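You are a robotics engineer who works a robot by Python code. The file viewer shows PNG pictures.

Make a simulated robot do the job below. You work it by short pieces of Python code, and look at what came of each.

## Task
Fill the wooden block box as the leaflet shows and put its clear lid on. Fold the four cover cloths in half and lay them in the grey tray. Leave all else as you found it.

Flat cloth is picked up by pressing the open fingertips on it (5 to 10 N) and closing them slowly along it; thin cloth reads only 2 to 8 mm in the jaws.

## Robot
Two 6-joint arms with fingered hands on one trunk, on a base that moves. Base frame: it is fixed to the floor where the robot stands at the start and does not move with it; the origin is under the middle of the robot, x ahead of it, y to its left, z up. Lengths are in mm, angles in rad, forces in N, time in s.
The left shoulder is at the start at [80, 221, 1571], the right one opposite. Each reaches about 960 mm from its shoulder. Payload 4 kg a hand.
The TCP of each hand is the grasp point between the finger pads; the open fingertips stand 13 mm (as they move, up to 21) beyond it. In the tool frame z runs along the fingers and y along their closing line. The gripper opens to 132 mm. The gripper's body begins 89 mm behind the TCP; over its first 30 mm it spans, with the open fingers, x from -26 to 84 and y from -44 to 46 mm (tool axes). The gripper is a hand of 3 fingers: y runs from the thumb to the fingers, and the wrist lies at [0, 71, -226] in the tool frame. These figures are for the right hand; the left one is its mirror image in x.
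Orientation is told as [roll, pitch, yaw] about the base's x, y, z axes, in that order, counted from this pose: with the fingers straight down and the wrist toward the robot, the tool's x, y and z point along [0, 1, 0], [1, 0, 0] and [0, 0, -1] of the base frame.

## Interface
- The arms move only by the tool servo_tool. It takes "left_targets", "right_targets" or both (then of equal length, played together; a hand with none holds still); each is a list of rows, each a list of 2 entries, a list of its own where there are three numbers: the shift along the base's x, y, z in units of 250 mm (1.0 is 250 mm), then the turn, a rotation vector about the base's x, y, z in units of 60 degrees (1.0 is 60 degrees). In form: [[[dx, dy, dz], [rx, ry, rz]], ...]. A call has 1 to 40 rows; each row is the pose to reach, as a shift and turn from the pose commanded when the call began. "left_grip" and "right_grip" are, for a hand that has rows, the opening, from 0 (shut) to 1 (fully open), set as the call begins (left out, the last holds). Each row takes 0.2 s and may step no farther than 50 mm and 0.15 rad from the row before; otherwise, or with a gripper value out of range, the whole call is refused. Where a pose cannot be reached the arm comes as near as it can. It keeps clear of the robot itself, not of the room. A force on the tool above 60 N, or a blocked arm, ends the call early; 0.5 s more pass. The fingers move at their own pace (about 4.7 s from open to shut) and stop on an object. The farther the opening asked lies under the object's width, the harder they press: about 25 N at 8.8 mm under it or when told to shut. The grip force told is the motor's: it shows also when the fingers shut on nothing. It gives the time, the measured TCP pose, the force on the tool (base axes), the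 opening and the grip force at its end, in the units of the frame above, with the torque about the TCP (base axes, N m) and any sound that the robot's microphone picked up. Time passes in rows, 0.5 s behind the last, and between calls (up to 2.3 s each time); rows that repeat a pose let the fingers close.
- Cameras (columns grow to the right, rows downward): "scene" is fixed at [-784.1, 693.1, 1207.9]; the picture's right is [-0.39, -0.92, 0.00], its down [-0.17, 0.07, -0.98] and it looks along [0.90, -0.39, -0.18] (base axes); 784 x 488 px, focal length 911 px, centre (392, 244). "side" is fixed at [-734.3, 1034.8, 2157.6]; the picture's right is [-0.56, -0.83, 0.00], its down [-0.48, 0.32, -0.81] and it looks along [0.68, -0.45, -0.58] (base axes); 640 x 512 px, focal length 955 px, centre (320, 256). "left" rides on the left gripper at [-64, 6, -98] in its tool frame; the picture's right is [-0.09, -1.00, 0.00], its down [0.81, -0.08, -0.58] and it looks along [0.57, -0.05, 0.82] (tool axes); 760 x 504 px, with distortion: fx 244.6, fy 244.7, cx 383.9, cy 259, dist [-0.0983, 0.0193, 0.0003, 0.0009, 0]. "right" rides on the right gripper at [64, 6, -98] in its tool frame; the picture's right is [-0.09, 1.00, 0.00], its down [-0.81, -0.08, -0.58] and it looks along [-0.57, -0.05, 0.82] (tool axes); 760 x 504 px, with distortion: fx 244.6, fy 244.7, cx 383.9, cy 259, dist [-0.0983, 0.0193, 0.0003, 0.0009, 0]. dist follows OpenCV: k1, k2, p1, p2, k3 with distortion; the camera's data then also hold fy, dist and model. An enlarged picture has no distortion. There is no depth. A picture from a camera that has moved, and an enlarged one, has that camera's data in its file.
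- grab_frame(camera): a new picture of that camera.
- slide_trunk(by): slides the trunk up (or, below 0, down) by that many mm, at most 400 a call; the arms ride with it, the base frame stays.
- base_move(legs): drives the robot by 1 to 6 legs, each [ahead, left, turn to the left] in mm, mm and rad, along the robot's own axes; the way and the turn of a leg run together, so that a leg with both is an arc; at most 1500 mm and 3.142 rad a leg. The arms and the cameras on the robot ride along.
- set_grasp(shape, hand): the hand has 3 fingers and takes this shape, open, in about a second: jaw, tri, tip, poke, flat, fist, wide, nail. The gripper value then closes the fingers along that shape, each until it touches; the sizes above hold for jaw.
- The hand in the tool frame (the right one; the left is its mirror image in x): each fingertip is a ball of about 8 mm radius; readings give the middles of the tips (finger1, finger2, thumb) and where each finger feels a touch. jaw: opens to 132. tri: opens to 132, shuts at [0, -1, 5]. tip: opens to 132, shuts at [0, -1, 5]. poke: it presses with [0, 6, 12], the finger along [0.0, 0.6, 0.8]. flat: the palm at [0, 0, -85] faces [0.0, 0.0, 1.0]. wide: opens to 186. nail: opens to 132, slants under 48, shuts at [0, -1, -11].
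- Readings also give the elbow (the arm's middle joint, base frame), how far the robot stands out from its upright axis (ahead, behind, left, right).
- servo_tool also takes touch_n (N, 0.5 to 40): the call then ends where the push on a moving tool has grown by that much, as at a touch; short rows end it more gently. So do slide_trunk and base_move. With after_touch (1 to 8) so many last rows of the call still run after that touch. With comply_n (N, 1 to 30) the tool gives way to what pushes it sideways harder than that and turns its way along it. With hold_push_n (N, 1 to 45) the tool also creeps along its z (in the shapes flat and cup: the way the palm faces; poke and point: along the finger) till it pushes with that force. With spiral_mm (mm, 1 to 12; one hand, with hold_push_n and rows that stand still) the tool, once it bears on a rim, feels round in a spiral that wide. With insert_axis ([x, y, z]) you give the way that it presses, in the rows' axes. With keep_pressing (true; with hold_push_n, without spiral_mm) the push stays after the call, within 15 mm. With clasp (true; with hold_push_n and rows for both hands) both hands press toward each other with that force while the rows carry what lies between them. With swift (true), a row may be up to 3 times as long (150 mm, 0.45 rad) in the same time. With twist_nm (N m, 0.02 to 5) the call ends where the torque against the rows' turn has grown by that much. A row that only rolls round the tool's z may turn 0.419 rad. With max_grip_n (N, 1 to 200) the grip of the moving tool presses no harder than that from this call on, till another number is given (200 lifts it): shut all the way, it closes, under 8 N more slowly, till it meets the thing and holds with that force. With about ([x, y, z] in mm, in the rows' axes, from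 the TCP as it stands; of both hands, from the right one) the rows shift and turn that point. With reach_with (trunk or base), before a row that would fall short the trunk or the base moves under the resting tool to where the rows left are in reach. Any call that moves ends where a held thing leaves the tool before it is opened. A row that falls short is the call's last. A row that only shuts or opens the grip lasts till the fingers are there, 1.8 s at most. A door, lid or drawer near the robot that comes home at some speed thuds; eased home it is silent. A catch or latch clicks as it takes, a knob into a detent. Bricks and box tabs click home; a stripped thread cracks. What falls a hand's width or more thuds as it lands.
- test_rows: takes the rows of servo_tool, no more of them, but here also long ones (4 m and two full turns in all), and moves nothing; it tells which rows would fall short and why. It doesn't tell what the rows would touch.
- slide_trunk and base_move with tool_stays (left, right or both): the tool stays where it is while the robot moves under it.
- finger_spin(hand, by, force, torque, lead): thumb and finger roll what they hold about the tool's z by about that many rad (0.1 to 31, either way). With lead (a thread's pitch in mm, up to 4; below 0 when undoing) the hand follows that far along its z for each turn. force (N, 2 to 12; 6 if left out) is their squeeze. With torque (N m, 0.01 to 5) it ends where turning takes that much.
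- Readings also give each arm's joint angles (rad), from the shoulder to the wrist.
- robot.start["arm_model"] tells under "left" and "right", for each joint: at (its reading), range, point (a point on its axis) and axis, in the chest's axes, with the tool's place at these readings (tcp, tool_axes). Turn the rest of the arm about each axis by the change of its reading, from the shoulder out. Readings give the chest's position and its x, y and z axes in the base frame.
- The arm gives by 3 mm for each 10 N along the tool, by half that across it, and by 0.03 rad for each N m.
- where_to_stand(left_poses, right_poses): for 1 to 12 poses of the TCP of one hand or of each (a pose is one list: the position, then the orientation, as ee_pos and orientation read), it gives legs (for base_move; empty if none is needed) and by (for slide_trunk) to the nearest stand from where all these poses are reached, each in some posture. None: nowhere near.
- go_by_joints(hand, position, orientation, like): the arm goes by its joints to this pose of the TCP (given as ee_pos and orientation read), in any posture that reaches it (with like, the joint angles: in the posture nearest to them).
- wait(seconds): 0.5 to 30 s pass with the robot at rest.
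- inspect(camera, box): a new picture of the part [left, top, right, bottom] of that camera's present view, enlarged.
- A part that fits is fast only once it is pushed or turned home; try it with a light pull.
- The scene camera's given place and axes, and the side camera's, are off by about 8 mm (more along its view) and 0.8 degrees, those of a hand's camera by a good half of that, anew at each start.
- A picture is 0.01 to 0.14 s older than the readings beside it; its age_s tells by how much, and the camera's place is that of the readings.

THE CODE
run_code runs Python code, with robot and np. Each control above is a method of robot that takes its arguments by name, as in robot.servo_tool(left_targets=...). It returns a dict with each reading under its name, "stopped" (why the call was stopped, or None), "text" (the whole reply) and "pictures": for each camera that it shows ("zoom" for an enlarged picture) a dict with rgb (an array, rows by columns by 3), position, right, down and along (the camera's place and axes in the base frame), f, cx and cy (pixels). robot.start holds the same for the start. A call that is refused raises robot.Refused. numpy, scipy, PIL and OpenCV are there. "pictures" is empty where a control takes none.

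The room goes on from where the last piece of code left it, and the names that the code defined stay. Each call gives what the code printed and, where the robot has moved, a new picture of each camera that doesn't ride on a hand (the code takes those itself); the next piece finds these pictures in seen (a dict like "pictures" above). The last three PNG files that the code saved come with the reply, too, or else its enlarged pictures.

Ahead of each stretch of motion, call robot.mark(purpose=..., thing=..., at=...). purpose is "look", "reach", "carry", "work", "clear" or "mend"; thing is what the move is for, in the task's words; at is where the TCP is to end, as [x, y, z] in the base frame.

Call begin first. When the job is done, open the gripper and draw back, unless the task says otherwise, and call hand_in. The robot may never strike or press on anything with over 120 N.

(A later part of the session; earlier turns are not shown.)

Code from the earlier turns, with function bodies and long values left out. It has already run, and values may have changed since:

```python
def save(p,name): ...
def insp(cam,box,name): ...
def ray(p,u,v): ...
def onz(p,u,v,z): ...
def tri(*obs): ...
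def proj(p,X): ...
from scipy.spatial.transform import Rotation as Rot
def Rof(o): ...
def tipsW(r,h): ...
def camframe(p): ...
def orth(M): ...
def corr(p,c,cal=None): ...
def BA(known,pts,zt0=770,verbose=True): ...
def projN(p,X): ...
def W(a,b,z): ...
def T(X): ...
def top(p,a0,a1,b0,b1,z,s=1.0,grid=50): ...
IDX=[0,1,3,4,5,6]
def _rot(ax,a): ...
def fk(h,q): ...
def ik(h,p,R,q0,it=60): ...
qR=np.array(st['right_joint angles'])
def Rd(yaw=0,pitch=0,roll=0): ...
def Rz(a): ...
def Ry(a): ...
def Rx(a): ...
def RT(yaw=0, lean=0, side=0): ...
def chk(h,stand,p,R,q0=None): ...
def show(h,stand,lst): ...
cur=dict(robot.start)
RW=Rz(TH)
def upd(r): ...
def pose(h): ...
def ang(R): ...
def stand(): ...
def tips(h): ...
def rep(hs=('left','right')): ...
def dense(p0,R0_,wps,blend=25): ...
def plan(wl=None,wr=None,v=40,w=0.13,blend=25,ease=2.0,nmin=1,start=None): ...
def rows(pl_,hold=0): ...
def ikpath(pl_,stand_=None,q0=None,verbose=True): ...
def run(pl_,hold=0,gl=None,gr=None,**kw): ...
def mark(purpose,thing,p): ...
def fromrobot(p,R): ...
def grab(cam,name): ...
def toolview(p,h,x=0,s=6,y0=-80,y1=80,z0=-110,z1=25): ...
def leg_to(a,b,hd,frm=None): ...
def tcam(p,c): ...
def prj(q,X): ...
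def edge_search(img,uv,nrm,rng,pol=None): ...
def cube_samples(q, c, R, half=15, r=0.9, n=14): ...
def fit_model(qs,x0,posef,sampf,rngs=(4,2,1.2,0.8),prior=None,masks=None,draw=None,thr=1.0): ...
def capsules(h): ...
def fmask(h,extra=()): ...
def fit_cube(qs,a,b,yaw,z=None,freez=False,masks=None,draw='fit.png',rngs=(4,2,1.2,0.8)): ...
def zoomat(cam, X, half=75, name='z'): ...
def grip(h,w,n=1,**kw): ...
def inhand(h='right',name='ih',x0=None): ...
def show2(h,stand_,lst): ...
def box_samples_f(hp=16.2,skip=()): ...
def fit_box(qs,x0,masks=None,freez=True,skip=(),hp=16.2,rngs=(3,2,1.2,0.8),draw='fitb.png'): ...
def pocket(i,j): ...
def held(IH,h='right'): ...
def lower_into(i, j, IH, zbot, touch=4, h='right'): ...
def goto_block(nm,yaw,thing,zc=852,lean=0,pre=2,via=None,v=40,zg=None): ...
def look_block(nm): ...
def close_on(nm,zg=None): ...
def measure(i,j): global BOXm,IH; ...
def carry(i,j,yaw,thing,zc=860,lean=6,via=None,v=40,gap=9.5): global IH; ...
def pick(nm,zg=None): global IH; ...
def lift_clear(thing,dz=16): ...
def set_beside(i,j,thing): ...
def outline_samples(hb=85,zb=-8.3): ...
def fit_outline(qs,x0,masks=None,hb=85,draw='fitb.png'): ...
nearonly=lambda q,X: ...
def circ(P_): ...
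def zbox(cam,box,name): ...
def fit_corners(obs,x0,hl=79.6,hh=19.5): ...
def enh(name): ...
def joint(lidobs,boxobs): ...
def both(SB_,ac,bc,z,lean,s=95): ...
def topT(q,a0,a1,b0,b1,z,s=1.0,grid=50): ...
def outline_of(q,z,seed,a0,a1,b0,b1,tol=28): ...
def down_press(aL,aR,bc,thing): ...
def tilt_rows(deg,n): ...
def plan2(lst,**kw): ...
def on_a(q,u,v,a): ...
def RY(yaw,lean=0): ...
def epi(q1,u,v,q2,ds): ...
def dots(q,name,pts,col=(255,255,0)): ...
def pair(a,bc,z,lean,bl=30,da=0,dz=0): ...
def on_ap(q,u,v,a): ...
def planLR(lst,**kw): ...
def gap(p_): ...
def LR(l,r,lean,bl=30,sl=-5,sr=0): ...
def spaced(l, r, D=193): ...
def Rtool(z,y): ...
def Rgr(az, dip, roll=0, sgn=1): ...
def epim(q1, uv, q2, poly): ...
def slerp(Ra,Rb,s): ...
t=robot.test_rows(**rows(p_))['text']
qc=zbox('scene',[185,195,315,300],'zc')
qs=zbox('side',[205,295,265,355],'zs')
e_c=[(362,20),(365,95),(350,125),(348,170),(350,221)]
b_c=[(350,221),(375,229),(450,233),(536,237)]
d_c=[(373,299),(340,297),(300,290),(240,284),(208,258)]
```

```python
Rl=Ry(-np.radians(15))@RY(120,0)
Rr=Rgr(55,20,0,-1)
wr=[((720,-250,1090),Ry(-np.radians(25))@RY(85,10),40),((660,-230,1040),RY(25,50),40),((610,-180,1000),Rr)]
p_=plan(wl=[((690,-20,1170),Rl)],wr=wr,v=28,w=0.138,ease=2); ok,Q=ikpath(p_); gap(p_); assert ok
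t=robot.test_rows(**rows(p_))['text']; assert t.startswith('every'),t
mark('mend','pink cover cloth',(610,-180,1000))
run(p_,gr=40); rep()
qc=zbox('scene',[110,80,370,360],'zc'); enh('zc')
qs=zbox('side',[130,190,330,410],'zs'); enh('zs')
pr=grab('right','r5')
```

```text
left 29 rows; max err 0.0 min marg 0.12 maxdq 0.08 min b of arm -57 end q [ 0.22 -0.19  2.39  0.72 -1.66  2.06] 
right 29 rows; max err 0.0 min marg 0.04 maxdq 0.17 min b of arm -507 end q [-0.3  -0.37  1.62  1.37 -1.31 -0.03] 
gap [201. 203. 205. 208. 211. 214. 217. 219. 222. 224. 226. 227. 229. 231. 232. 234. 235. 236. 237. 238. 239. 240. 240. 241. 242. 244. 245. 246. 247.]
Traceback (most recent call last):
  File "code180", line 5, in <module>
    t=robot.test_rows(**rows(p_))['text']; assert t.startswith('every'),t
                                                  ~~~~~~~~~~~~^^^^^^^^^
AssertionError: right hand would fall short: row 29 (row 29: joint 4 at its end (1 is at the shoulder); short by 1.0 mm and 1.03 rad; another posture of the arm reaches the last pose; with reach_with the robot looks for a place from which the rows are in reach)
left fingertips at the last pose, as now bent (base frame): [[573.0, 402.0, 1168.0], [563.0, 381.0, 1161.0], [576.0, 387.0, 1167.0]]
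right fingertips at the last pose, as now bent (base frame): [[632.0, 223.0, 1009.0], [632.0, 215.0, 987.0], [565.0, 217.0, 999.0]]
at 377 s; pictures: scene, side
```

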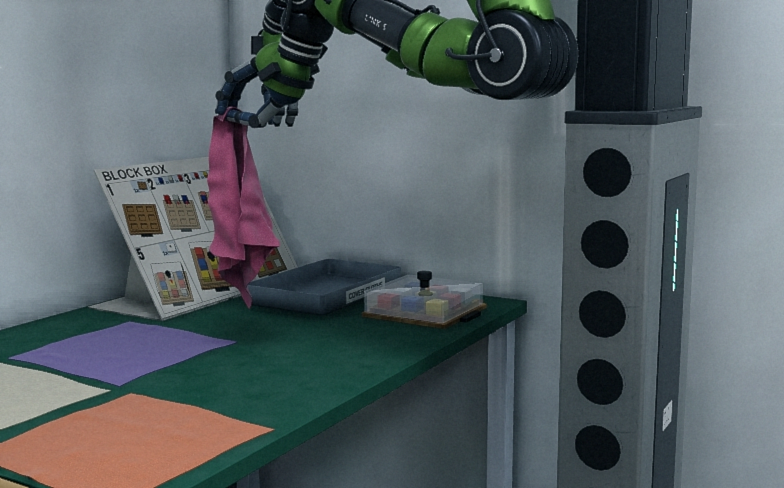

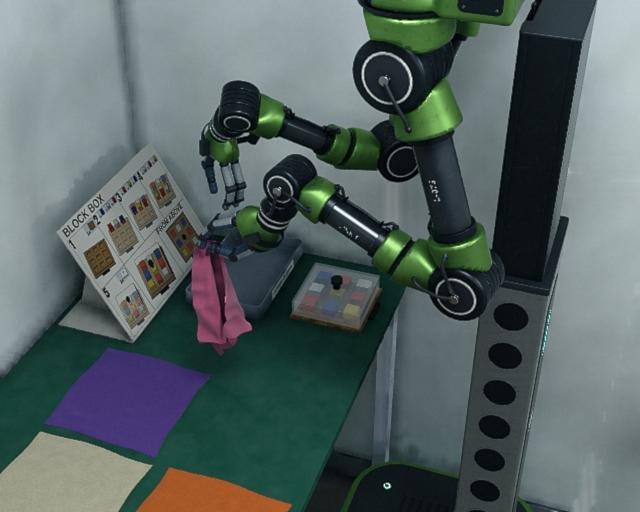

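```python
def rows(pl_,hold=0):
    kw={}
    for h,L in pl_.items():
        p0,R_=pose(h); L=L+[L[-1]]*hold; out=[]; prev=np.zeros(3)
        for p,R in L:
            rv=Rot.from_matrix(R@R_.T).as_rotvec(); n=np.linalg.norm(rv)
            if n>1e-6:
                alt=rv*(1-2*np.pi/n)
                if np.linalg.norm(alt-prev)<np.linalg.norm(rv-prev): rv=alt
            prev=rv; out.append([(RW@(p-p0)/250).tolist(),(RW@rv/(np.pi/3)).tolist()])
        kw[h+'_targets']=out
    return kw
def okrows(p_):
    t=robot.test_rows(**rows(p_))['text']; assert t.startswith('every'),t
okrows(p_)
mark('mend','pink cover cloth',(610,-180,1000))
run(p_,gr=40); rep()
qc=zbox('scene',[110,80,370,360],'zc'); enh('zc')
qs=zbox('side',[130,190,330,410],'zs'); enh('zs')
pr=grab('right','r5')
```

```text
t 384.0 stopped None stand [ 259.4 -238.9    0.3 1582.9]
  left [ 689.8  -20.7 1170.5] ypr [119.92  15.08  -0.06] w 0.0 g 20.1 F [ 0.26 -0.32 -0.4 ] M [0.06 0.02 0.01] tips [[-12.0, 2.1, 4.8], [12.5, 1.8, 4.6], [0.7, -6.1, 3.5]]
  right [ 609.7 -180.5 1000. ] ypr [-13.61  32.51  65.95] w 39.4 g 0.0 F [ 3.83  3.4  -1.4 ] M [0.02 0.07 0.32] tips [[12.4, 27.1, 6.0], [-11.7, 27.6, 4.9], [0.0, -28.7, 4.0]]
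at 385 s; pictures: scene, side, zc.png, zs.png, r5.png
```

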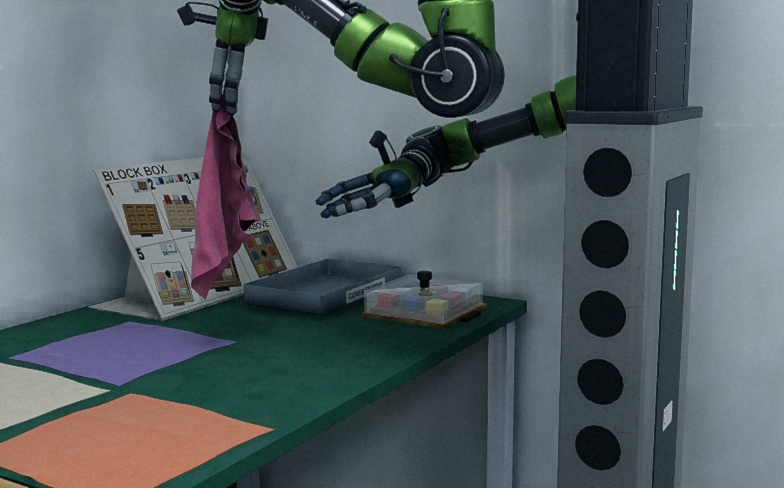

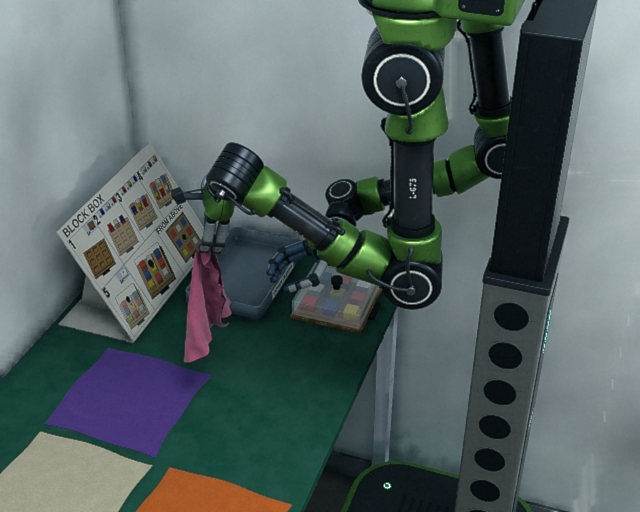

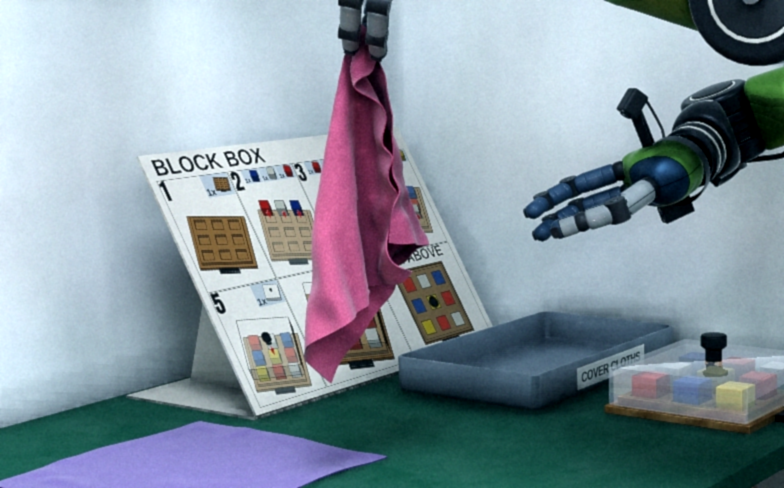

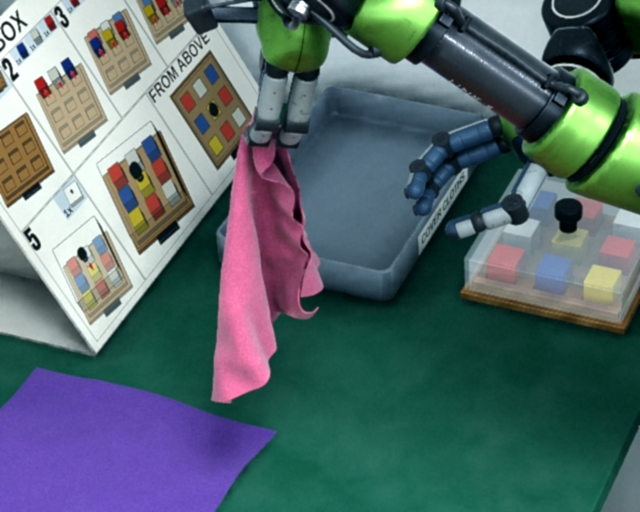

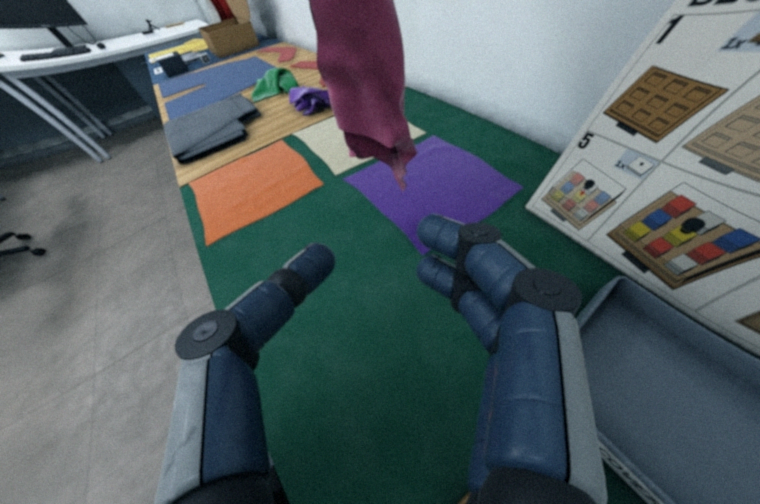

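```python
qc=zbox('scene',[150,150,310,305],'zc'); enh('zc')
qs=zbox('side',[160,250,270,370],'zs'); enh('zs')
qr=zbox('right',[270,0,470,200],'zr'); enh('zr')
```

```text
at 385 s; pictures: zc.png, zs.png, zr.png
```

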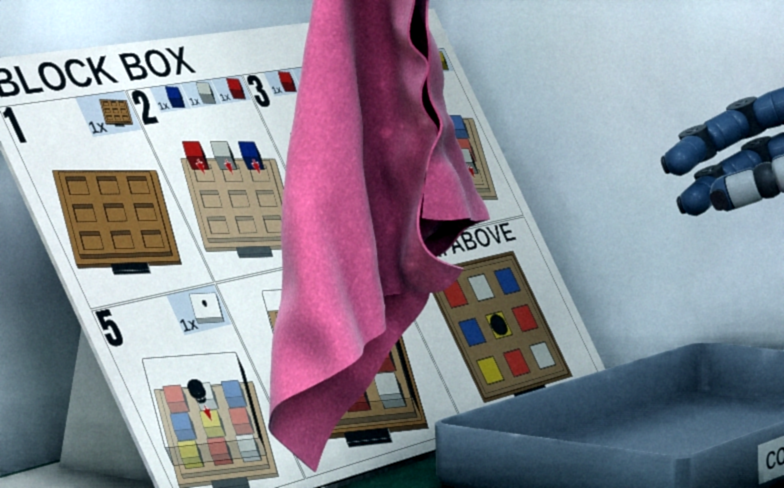

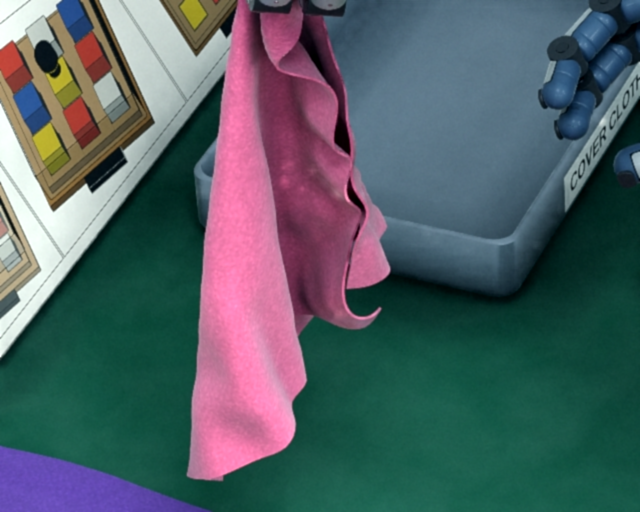

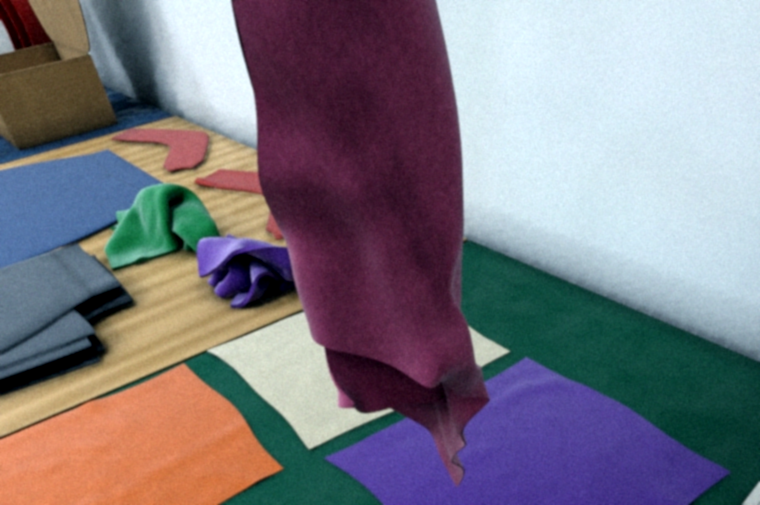

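```python
qc=zbox('scene',[215,195,275,255],'zc'); enh('zc')
qs=zbox('side',[200,290,245,335],'zs'); enh('zs')
qr=zbox('right',[325,100,425,190],'zr'); enh('zr')
```

```text
at 385 s; pictures: zc.png, zs.png, zr.png
```

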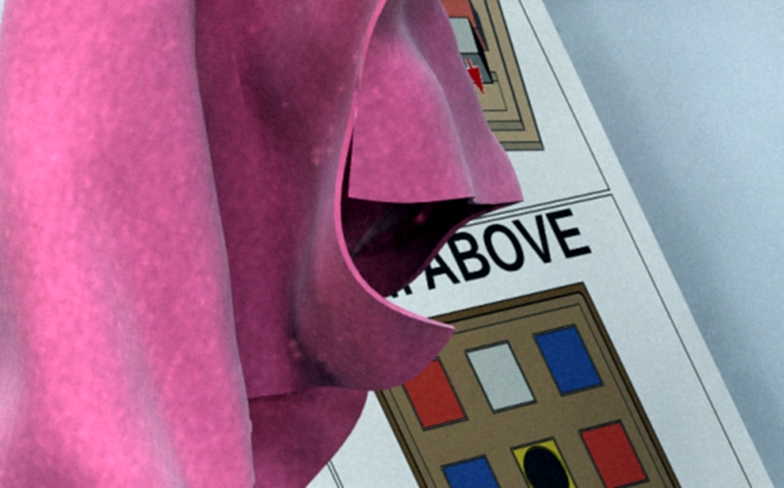

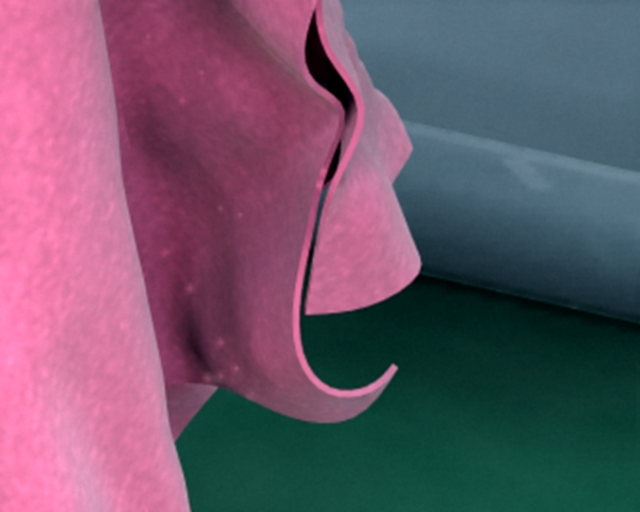

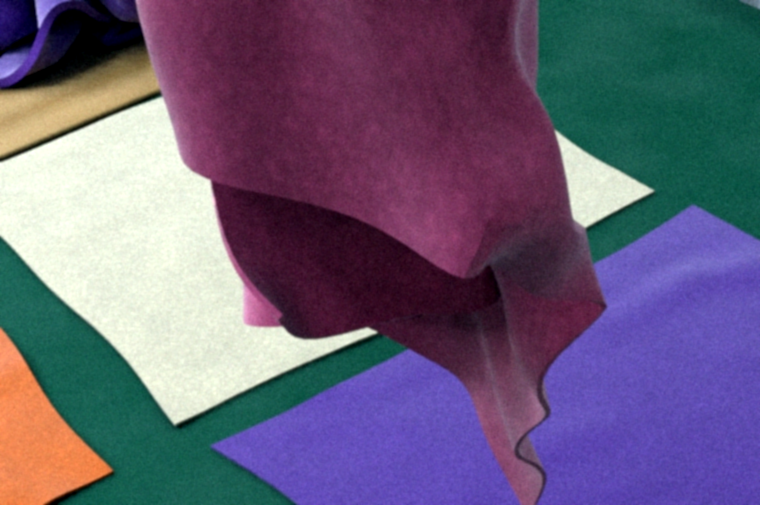

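```python
print('D',tri((qc,454,327),(qs,396,367)),tri((qc,454,327),(qs,396,367),(qr,282,320)))
print('A',tri((qc,349,197),(qs,306,314)))
e_c=[(360,80),(345,150),(337,210),(350,265),(385,300),(420,318),(454,327)]
for uv in [(318,190),(300,290),(300,355),(320,385),(350,394),(380,383)]: print('free',epim(qs,uv,qc,e_c))
b_c=[(454,327),(435,360),(400,387),(365,391),(330,387),(250,397)]
for uv in [(375,405),(335,422),(280,415),(220,387),(168,385)]: print('bot',epim(qs,uv,qc,b_c))
a_c=[(349,197),(420,203),(470,198),(522,200)]
for uv in [(360,309),(400,292),(420,268)]: print('Abot',epim(qs,uv,qc,a_c))
```

```text
D (array([672.12, -53.8 , 971.71]), [0.1, 0.1]) (array([671.84, -54.56, 970.61]), [1.2, 0.8, 1.9])
A (array([677.13, -31.1 , 999.32]), [0.0, 0.0])
free (array([ 677.4,  -37.3, 1020.9]), 1.0)
free (array([ 677.5,  -30.1, 1005.2]), 0.0)
free (array([680.2, -33.8, 987.4]), 0.0)
free (array([670.8, -22.1, 992.4]), 0.0)
free (array([ 656.8,   -5.3, 1007.2]), 0.0)
free (array([ 646.7,    3.3, 1019. ]), 0.0)
bot (array([674.9, -50.2, 965.2]), 0.0)
bot (array([682.4, -49.3, 960. ]), 0.0)
bot (array([693. , -49.3, 958.5]), 0.0)
bot (array([707.2, -54.9, 956.7]), 0.1)
bot (array([717. , -54.1, 954.9]), 0.0)
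Abot (array([669.6, -36.4, 998.4]), 0.1)
Abot (array([665.4, -43.8, 997.7]), 0.0)
Abot (array([665.2, -51.5, 997.2]), 0.0)
at 385 s; pictures: none, as the robot has not moved
```

```python
Rl=Ry(-np.radians(15))@RY(148,0)
Rr=Rgr(40,12,0,-1); G=np.array([700,-45,970.])
p_=plan(wl=[((690,-20,1170),Rl)],wr=[(G-Rr[:,2]*70,Rr)],v=16,w=0.07,ease=2); ok,Q=ikpath(p_); assert ok; okrows(p_)
mark('mend','pink cover cloth',G-Rr[:,2]*70)
run(p_,hold=2); rep()
qc=zbox('scene',[205,185,295,265],'zc'); enh('zc')
qs=zbox('side',[190,280,260,345],'zs'); enh('zs')
qr=zbox('right',[290,100,460,250],'zr'); enh('zr')
```

```text
left 9 rows; max err 0.0 min marg 0.12 maxdq 0.07 min b of arm -28 end q [ 0.14 -0.28  2.44  0.47 -1.35  2.48] 
right 9 rows; max err 0.0 min marg 0.72 maxdq 0.10 min b of arm -500 end q [-0.76 -0.21  1.35  1.87 -0.67 -0.36] 
t 387.5 stopped None stand [ 259.3 -239.     0.3 1582.9]
  left [ 689.4  -19.3 1169.6] ypr [148.19  15.14   0.09] w 0.0 g 20.1 F [-0.36  0.01 -0.3 ] M [-0.02 -0.05  0.01] tips [[-12.0, 2.1, 4.8], [11.7, 0.7, 4.9], [0.7, -6.1, 3.5]]
  right [647.6 -88.4 984. ] ypr [-13.8   48.52  71.85] w 39.4 g 0.0 F [ 3.66  4.01 -1.9 ] M [ 0.11 -0.13  0.04] tips [[12.4, 27.1, 6.0], [-11.7, 27.6, 4.9], [0.0, -28.7, 4.0]]
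at 388 s; pictures: scene, side, zc.png, zs.png, zr.png
```

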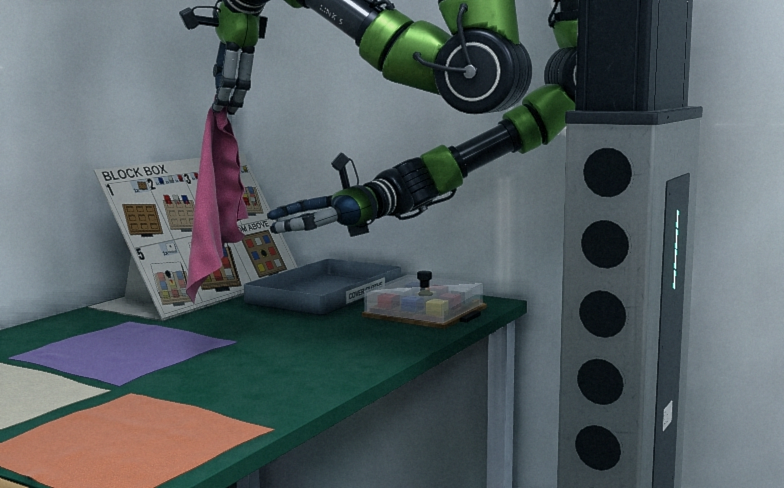

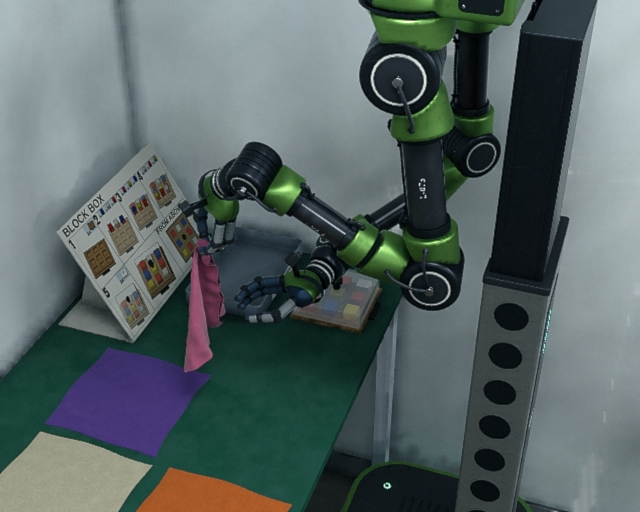

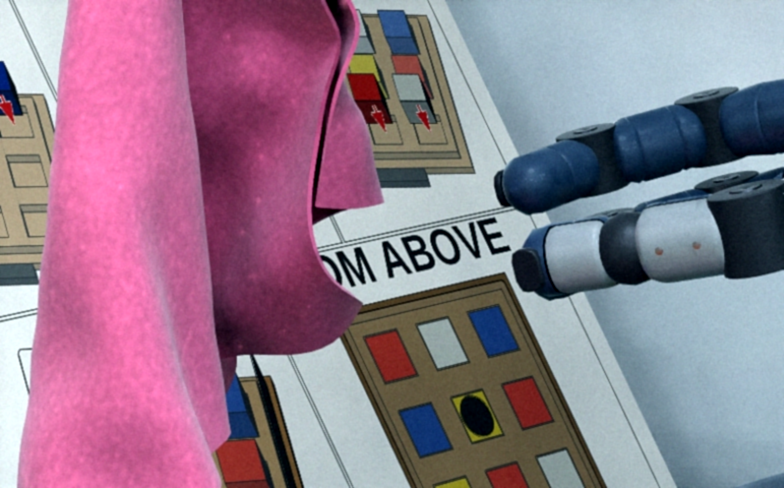

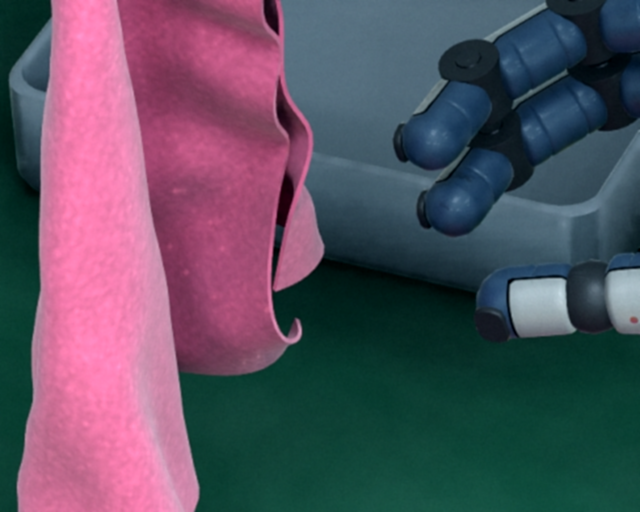

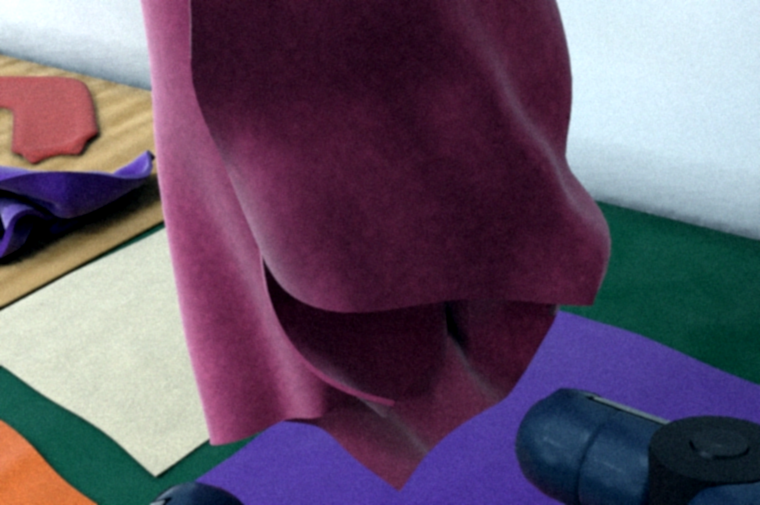

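```python
print('D',tri((qc,362,303),(qs,298,319),(qr,393,402)))
print('A',tri((qc,317,207),(qs,275,290)))
e_r=[(262,255),(268,300),(290,345),(330,378),(365,396),(393,402)]
for uv in [(310,200),(313,240),(330,275),(348,293)]: print('free',epim(qc,uv,qr,e_r))
b_c=[(362,303),(348,332),(320,351),(280,355),(225,356)]
for uv in [(270,366),(230,375),(180,372)]: print('bot',epim(qs,uv,qc,b_c))
a_r=[(262,255),(285,290),(330,310),(380,310),(450,300),(590,305)]
for uv in [(340,208),(365,206),(382,203)]: print('Abot',epim(qc,uv,qr,a_r))
```

```text
D (array([687.14, -54.72, 970.55]), [0.8, 0.8, 1.6])
A (array([681.79, -31.98, 999.32]), [0.0, 0.0])
free (array([681. , -29.8, 999.9]), 1.8)
free (array([680.7, -28.7, 991.6]), 0.1)
free (array([679.2, -32.9, 982.2]), 0.0)
free (array([679.6, -39.9, 976.6]), 0.0)
bot (array([692.2, -46.3, 961.2]), 0.0)
bot (array([701.5, -42.2, 958.8]), 0.1)
bot (array([714.6, -40.4, 957.5]), 0.0)
Abot (array([677.3, -35.4, 998.9]), 0.0)
Abot (array([674.4, -41.4, 998.8]), 0.0)
Abot (array([672.5, -45.7, 999.2]), 0.0)
at 388 s; pictures: none, as the robot has not moved
```

```python
Rr=Rgr(32,8,0,-1); G=np.array([695,-38,972.])-4.5*Rr[:,2]
p_=plan(wr=[(G-Rr[:,2]*30,Rr,10),(G,Rr)],v=14,w=0.07,ease=2); ok,Q=ikpath(p_); assert ok; okrows(p_)
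mark('mend','pink cover cloth',G)
run(p_,gr=34); rep(['right']); print(tips('right').round())
qc=zbox('scene',[205,185,295,265],'zc'); enh('zc')
qs=zbox('side',[190,280,260,345],'zs'); enh('zs')
qr=zbox('right',[290,150,470,320],'zr'); enh('zr')
```

```text
right 7 rows; max err 0.0 min marg 0.48 maxdq 0.19 min b of arm -486 end q [-0.88 -0.01  1.06  2.36 -0.55 -0.82] 
t 389.3 stopped None stand [ 259.4 -238.9    0.3 1582.9]
  right [691.6 -40.9 972.3] ypr [-13.07  56.97  74.65] w 33.7 g 0.1 F [ 3.87  4.98 -1.8 ] M [ 0.07 -0.17 -0.17] tips [[12.1, 25.3, 5.2], [-11.8, 24.5, 5.1], [0.0, -26.1, 4.4]]
[[711. -59. 983.]
 [707. -60. 960.]
 [681. -16. 972.]]
at 390 s; pictures: scene, side, zc.png, zs.png, zr.png
```

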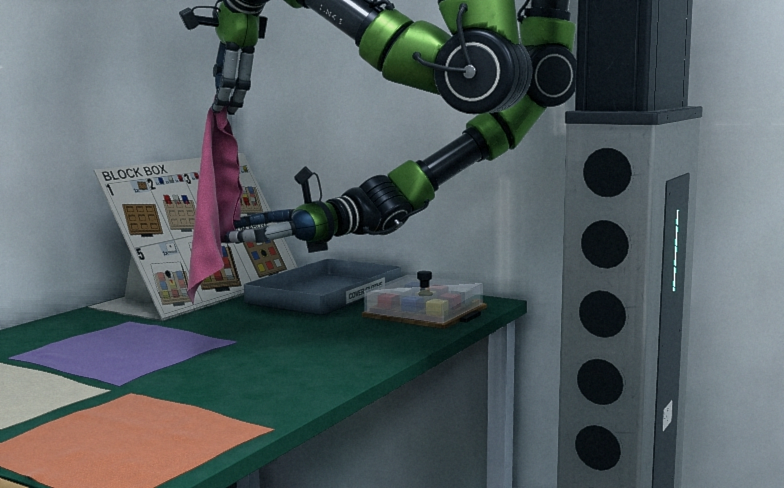

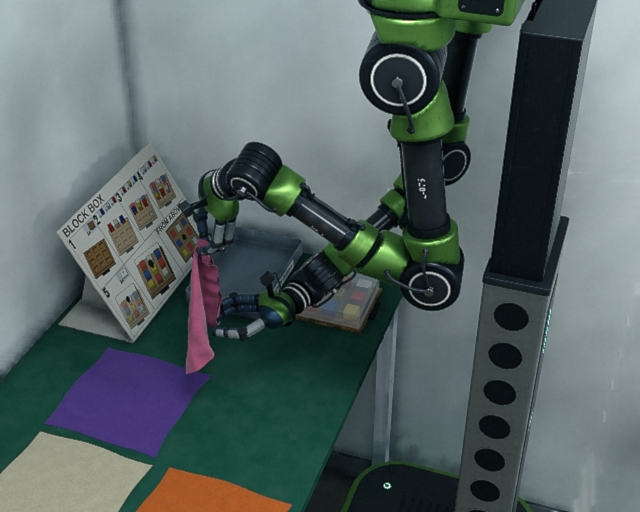

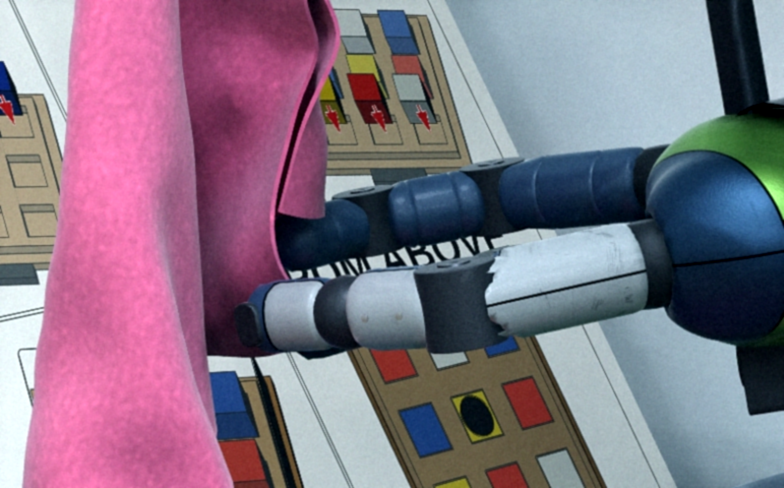

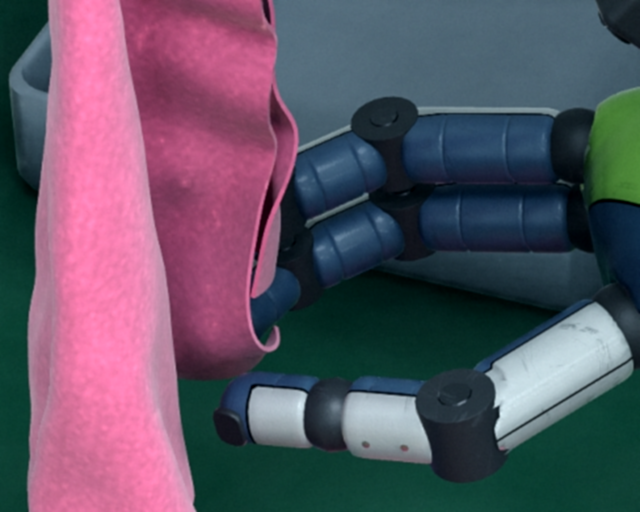

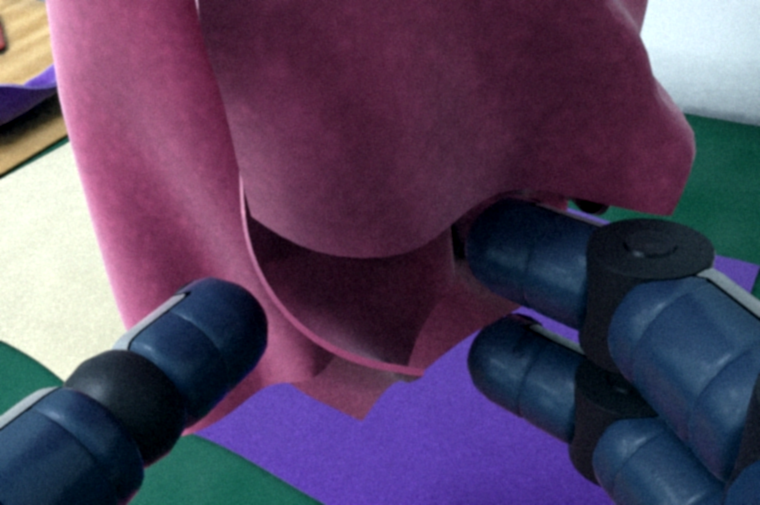

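```python
grip('right',0,n=2,max_grip_n=20); rep(); print(tips('right').round())
qc=zbox('scene',[205,185,295,265],'zc'); enh('zc')
qs=zbox('side',[190,280,260,345],'zs'); enh('zs')
qr=zbox('right',[290,150,470,320],'zr'); enh('zr')
```

```text
t 392.1 stopped None stand [ 259.4 -238.9    0.3 1582.9]
  left [ 689.6  -19.  1169.5] ypr [148.19  15.14   0.09] w 0.0 g 19.8 F [-0.5  -0.01 -0.2 ] M [ 0.   -0.06  0.01] tips [[-12.0, 2.1, 4.8], [11.7, 0.7, 4.9], [0.7, -6.1, 3.5]]
  right [691.7 -40.9 972.4] ypr [-13.13  56.96  74.66] w 0.0 g 19.5 F [ 4.07  5.08 -1.8 ] M [ 0.08 -0.18 -0.19] tips [[12.0, 1.9, 5.7], [-12.5, 4.3, 5.9], [0.2, -5.6, 5.1]]
[[699. -39. 983.]
 [697. -42. 959.]
 [693. -33. 972.]]
at 392 s; pictures: scene, side, zc.png, zs.png, zr.png
```

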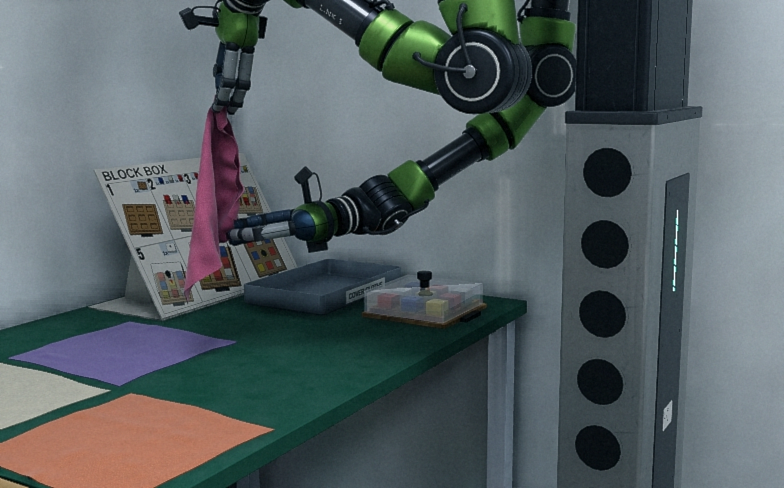

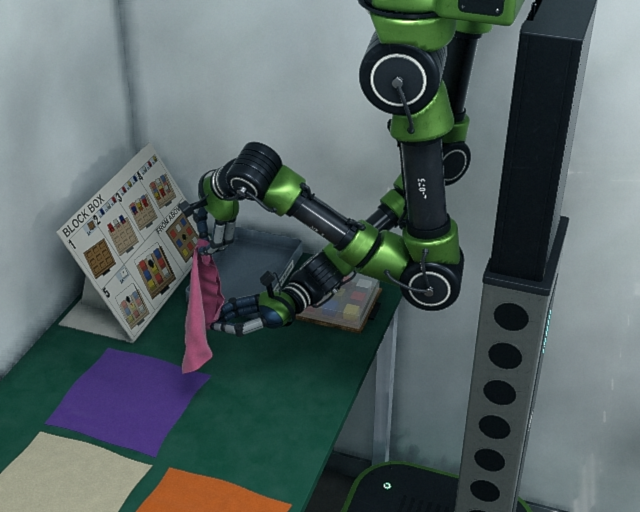

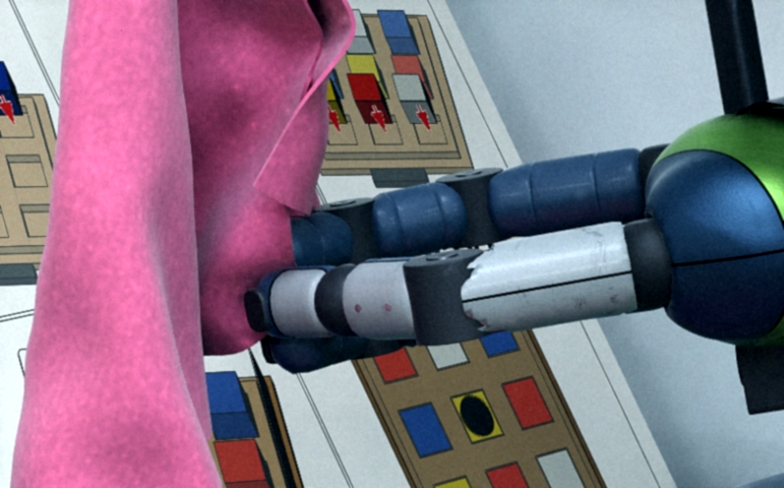

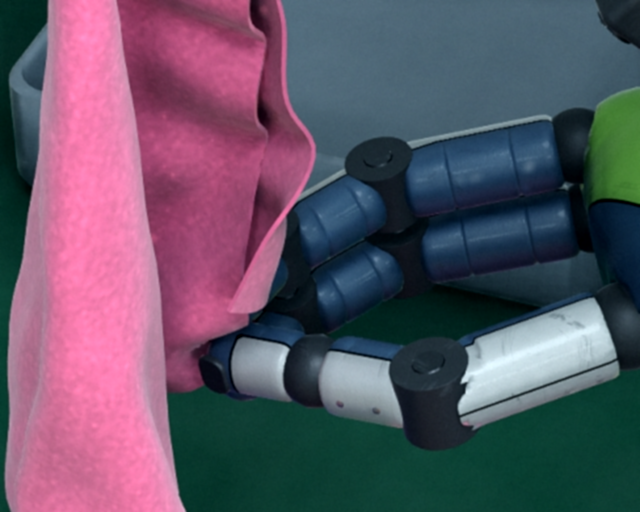

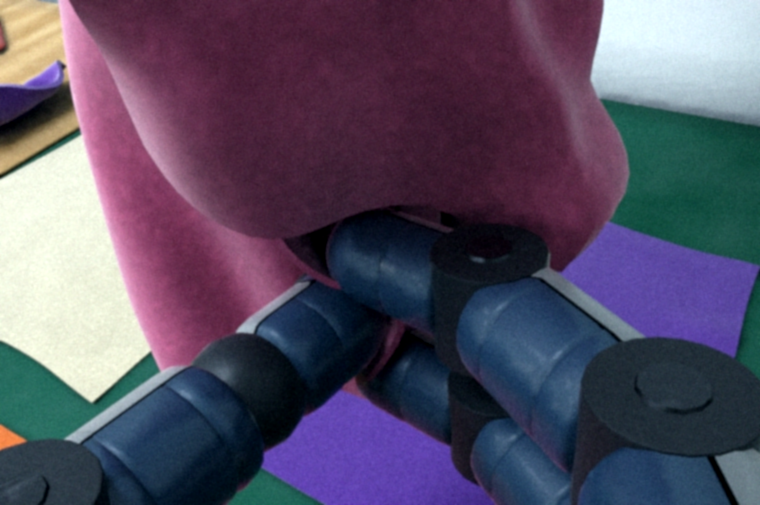

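```python
def RG(yaw,fwd=0,side=0): return Rx(np.radians(side))@Ry(-np.radians(fwd))@RY(yaw,0)
def follow(h,wps,H=None,q0=None,start=None):
    s0=stand(); S=(s0[0],s0[1],s0[2],s0[3] if H is None else H)
    p_=plan(**{'wl' if h=='left' else 'wr':wps},v=30,w=0.13,start=start); return ikpath(p_,S,q0=q0,verbose=False),p_
for H in (1583,1520,1470):
  for yaw in (130,140,150,160):
    for fwd,side in ((10,0),(10,-20),(25,-10),(0,-30),(25,-30)):
        out=''; q=np.array(cur['left_joint angles'])
        for p in [(880,-335,1025),(765,-335,900),(865,-335,812)]:
            q,e,m,ps=chk('left',(259.4,-239,0.3,H),p,RG(yaw,fwd,side),q); out+=' | e%3.0f m%.2f J4 %.2f J6 %.2f J7 %.2f'%(e,m,q[3],q[5],q[6])
        if out.count('e  0')>=2: print(H,yaw,fwd,side,out)
```

```text
1583 130 10 0  | e  0 m0.34 J4 1.23 J6 -0.84 J7 2.67 | e  0 m0.20 J4 1.18 J6 -0.55 J7 2.80 | e 41 m0.29 J4 0.32 J6 -0.15 J7 1.94
1583 130 10 -20  | e  0 m0.60 J4 1.27 J6 -0.71 J7 2.40 | e  0 m0.88 J4 1.19 J6 -0.42 J7 2.12 | e 77 m0.54 J4 0.57 J6 -0.31 J7 1.03
1583 130 25 -10  | e  0 m0.45 J4 1.36 J6 -0.49 J7 2.55 | e  0 m0.18 J4 1.22 J6 -0.14 J7 2.82 | e 61 m0.15 J4 0.55 J6 -0.21 J7 0.00
1583 130 0 -30  | e  0 m0.75 J4 1.10 J6 -0.84 J7 2.25 | e  0 m1.01 J4 1.04 J6 -0.66 J7 1.91 | e 81 m0.40 J4 0.43 J6 -0.54 J7 1.29
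1583 130 25 -30  | e  0 m1.07 J4 1.32 J6 -0.38 J7 1.94 | e  0 m0.53 J4 1.13 J6 -0.31 J7 0.78 | e 60 m0.22 J4 0.49 J6 -0.57 J7 0.38
1583 140 10 -20  | e  0 m0.31 J4 1.29 J6 -0.64 J7 2.69 | e  0 m0.48 J4 1.21 J6 -0.32 J7 2.52 | e 62 m0.05 J4 0.08 J6 -0.40 J7 0.43
1583 140 0 -30  | e  0 m0.50 J4 1.15 J6 -0.76 J7 2.51 | e  0 m0.83 J4 1.09 J6 -0.54 J7 2.17 | e 89 m0.45 J4 0.49 J6 -0.40 J7 1.33
1583 140 25 -30  | e  0 m0.70 J4 1.34 J6 -0.27 J7 2.30 | e  0 m0.07 J4 1.14 J6 -0.22 J7 0.48 | e 46 m0.00 J4 0.21 J6 -0.66 J7 0.29
1583 150 0 -30  | e  0 m0.21 J4 1.19 J6 -0.71 J7 2.79 | e  0 m0.49 J4 1.12 J6 -0.45 J7 2.51 | e 80 m0.15 J4 0.18 J6 -0.39 J7 1.00
1520 130 10 0  | e  0 m0.29 J4 1.40 J6 -1.02 J7 2.71 | e  0 m0.17 J4 1.42 J6 -0.75 J7 2.84 | e  0 m0.46 J4 0.50 J6 -0.30 J7 2.31
1520 130 10 -20  | e  0 m0.44 J4 1.45 J6 -0.85 J7 2.56 | e  0 m0.56 J4 1.45 J6 -0.56 J7 2.44 | e  0 m0.46 J4 0.50 J6 -0.44 J7 1.38
1520 130 25 -10  | e  0 m0.36 J4 1.54 J6 -0.67 J7 2.64 | e  0 m0.13 J4 1.48 J6 -0.34 J7 2.87 | e  0 m0.64 J4 0.67 J6 -0.15 J7 0.80
1520 130 0 -30  | e  0 m0.55 J4 1.31 J6 -0.95 J7 2.46 | e  0 m0.78 J4 1.33 J6 -0.74 J7 2.22 | e 24 m0.40 J4 0.43 J6 -0.65 J7 1.50
1520 130 25 -30  | e  0 m0.68 J4 1.52 J6 -0.48 J7 2.32 | e  0 m1.09 J4 1.42 J6 -0.22 J7 1.54 | e  0 m0.36 J4 0.42 J6 -0.59 J7 0.52
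1520 140 10 0  | e  0 m0.06 J4 1.41 J6 -0.98 J7 2.94 | e 41 m0.00 J4 1.42 J6 -0.73 J7 3.00 | e  0 m0.12 J4 0.51 J6 -0.23 J7 2.88
1520 140 10 -20  | e  0 m0.18 J4 1.47 J6 -0.80 J7 2.82 | e  0 m0.21 J4 1.46 J6 -0.49 J7 2.80 | e  0 m0.53 J4 0.57 J6 -0.30 J7 1.58
1520 140 0 -30  | e  0 m0.30 J4 1.35 J6 -0.89 J7 2.70 | e  0 m0.50 J4 1.36 J6 -0.64 J7 2.50 | e 20 m0.41 J4 0.44 J6 -0.52 J7 1.63
1520 140 25 -30  | e  0 m0.30 J4 1.54 J6 -0.40 J7 2.70 | e  0 m1.08 J4 1.43 J6 -0.07 J7 1.77 | e  0 m0.15 J4 0.48 J6 -0.50 J7 0.49
1520 150 0 -30  | e  0 m0.04 J4 1.38 J6 -0.86 J7 2.96 | e  0 m0.18 J4 1.39 J6 -0.59 J7 2.83 | e 42 m0.00 J4 0.03 J6 -0.48 J7 1.24
1470 130 10 0  | e  0 m0.26 J4 1.50 J6 -1.15 J7 2.74 | e  0 m0.15 J4 1.58 J6 -0.90 J7 2.85 | e  0 m0.44 J4 0.89 J6 -0.53 J7 2.57
1470 130 10 -20  | e  0 m0.35 J4 1.57 J6 -0.97 J7 2.65 | e  0 m0.41 J4 1.61 J6 -0.68 J7 2.59 | e  0 m0.87 J4 0.91 J6 -0.50 J7 1.96
1470 130 25 -10  | e  0 m0.31 J4 1.66 J6 -0.80 J7 2.69 | e  0 m0.12 J4 1.65 J6 -0.49 J7 2.88 | e  0 m0.88 J4 1.01 J6 -0.21 J7 2.12
1470 130 0 -30  | e  0 m0.42 J4 1.44 J6 -1.04 J7 2.58 | e  0 m0.59 J4 1.50 J6 -0.82 J7 2.41 | e  0 m0.60 J4 0.64 J6 -0.71 J7 1.75
1470 130 25 -30  | e  0 m0.49 J4 1.66 J6 -0.59 J7 2.52 | e  0 m0.85 J4 1.60 J6 -0.26 J7 2.16 | e  0 m0.79 J4 0.91 J6 -0.39 J7 1.01
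1470 140 10 0  | e  0 m0.06 J4 1.51 J6 -1.11 J7 2.95 | e 35 m0.00 J4 1.58 J6 -0.88 J7 3.00 | e  0 m0.07 J4 0.90 J6 -0.49 J7 2.93
1470 140 10 -20  | e  0 m0.11 J4 1.59 J6 -0.93 J7 2.89 | e  0 m0.09 J4 1.62 J6 -0.63 J7 2.91 | e  0 m0.72 J4 0.94 J6 -0.39 J7 2.28
1470 140 25 -10  | e  0 m0.04 J4 1.66 J6 -0.76 J7 2.96 | e 94 m0.00 J4 1.65 J6 -0.49 J7 3.00 | e  0 m0.04 J4 1.01 J6 -0.12 J7 2.96
1470 140 0 -30  | e  0 m0.19 J4 1.47 J6 -0.99 J7 2.81 | e  0 m0.33 J4 1.53 J6 -0.74 J7 2.68 | e  0 m0.69 J4 0.72 J6 -0.59 J7 2.01
1470 140 25 -30  | e  0 m0.14 J4 1.67 J6 -0.53 J7 2.86 | e  0 m0.16 J4 1.61 J6 -0.17 J7 2.84 | e  0 m0.57 J4 0.93 J6 -0.27 J7 0.94
1470 150 0 -30  | e 16 m0.00 J4 1.50 J6 -0.97 J7 3.00 | e  0 m0.03 J4 1.56 J6 -0.71 J7 2.98 | e  0 m0.67 J4 0.79 J6 -0.49 J7 2.33
at 392 s; pictures: none, as the robot has not moved
```

```python
Rr0=pose('right')[1]; Rr1=RT(0,48)
wl=[((690,-18,1160),RG(148,15,0),20),((690,-14,1135),RG(150,12,-8),30),((690,-10,1110),RG(152,10,-15))]
wr=[((652,-72,990),slerp(Rr0,Rr1,0.15),20),((660,-165,1045),slerp(Rr0,Rr1,0.6),30),((690,-210,1105),Rr1)]
p_=plan(wl=wl,wr=wr,v=18,w=0.1,ease=2); ok,Q=ikpath(p_); gap(p_); assert ok; okrows(p_)
mark('mend','pink cover cloth',(690,-210,1105))
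run(p_); rep()
qc=zbox('scene',[130,100,390,330],'zc'); enh('zc')
qs=zbox('side',[130,190,330,390],'zs'); enh('zs')
pr=grab('right','r5')
```

```text
left 18 rows; max err 0.0 min marg 0.12 maxdq 0.02 min b of arm -40 end q [ 0.36 -0.27  2.23  0.77 -1.33  2.44] 
right 18 rows; max err 0.0 min marg 0.12 maxdq 0.40 min b of arm -515 end q [-0.82 -0.08  2.06 -0.11 -1.89  0.79] 
gap [196. 191. 186. 179. 175. 172. 169. 169. 170. 173. 175. 177. 180. 183. 187. 193. 198. 200.]
t 396.2 stopped None stand [ 259.4 -238.9    0.3 1582.9]
  left [ 690.    -9.7 1110. ] ypr [152.14   9.8  -14.92] w 0.0 g 19.8 F [-0.49  0.35 -0.3 ] M [-0.06 -0.09  0.03] tips [[-12.0, 2.1, 4.8], [11.7, 0.7, 4.9], [0.7, -6.1, 3.5]]
  right [ 689.7 -209.5 1105.3] ypr [ 0.66 48.01  0.68] w 0.0 g 20.4 F [ 2.11  3.41 -0.9 ] M [-0.43  0.17 -0.39] tips [[12.0, 1.9, 5.7], [-12.3, 2.6, 6.1], [0.5, -5.6, 4.4]]
at 397 s; pictures: scene, side, zc.png, zs.png, r5.png
```

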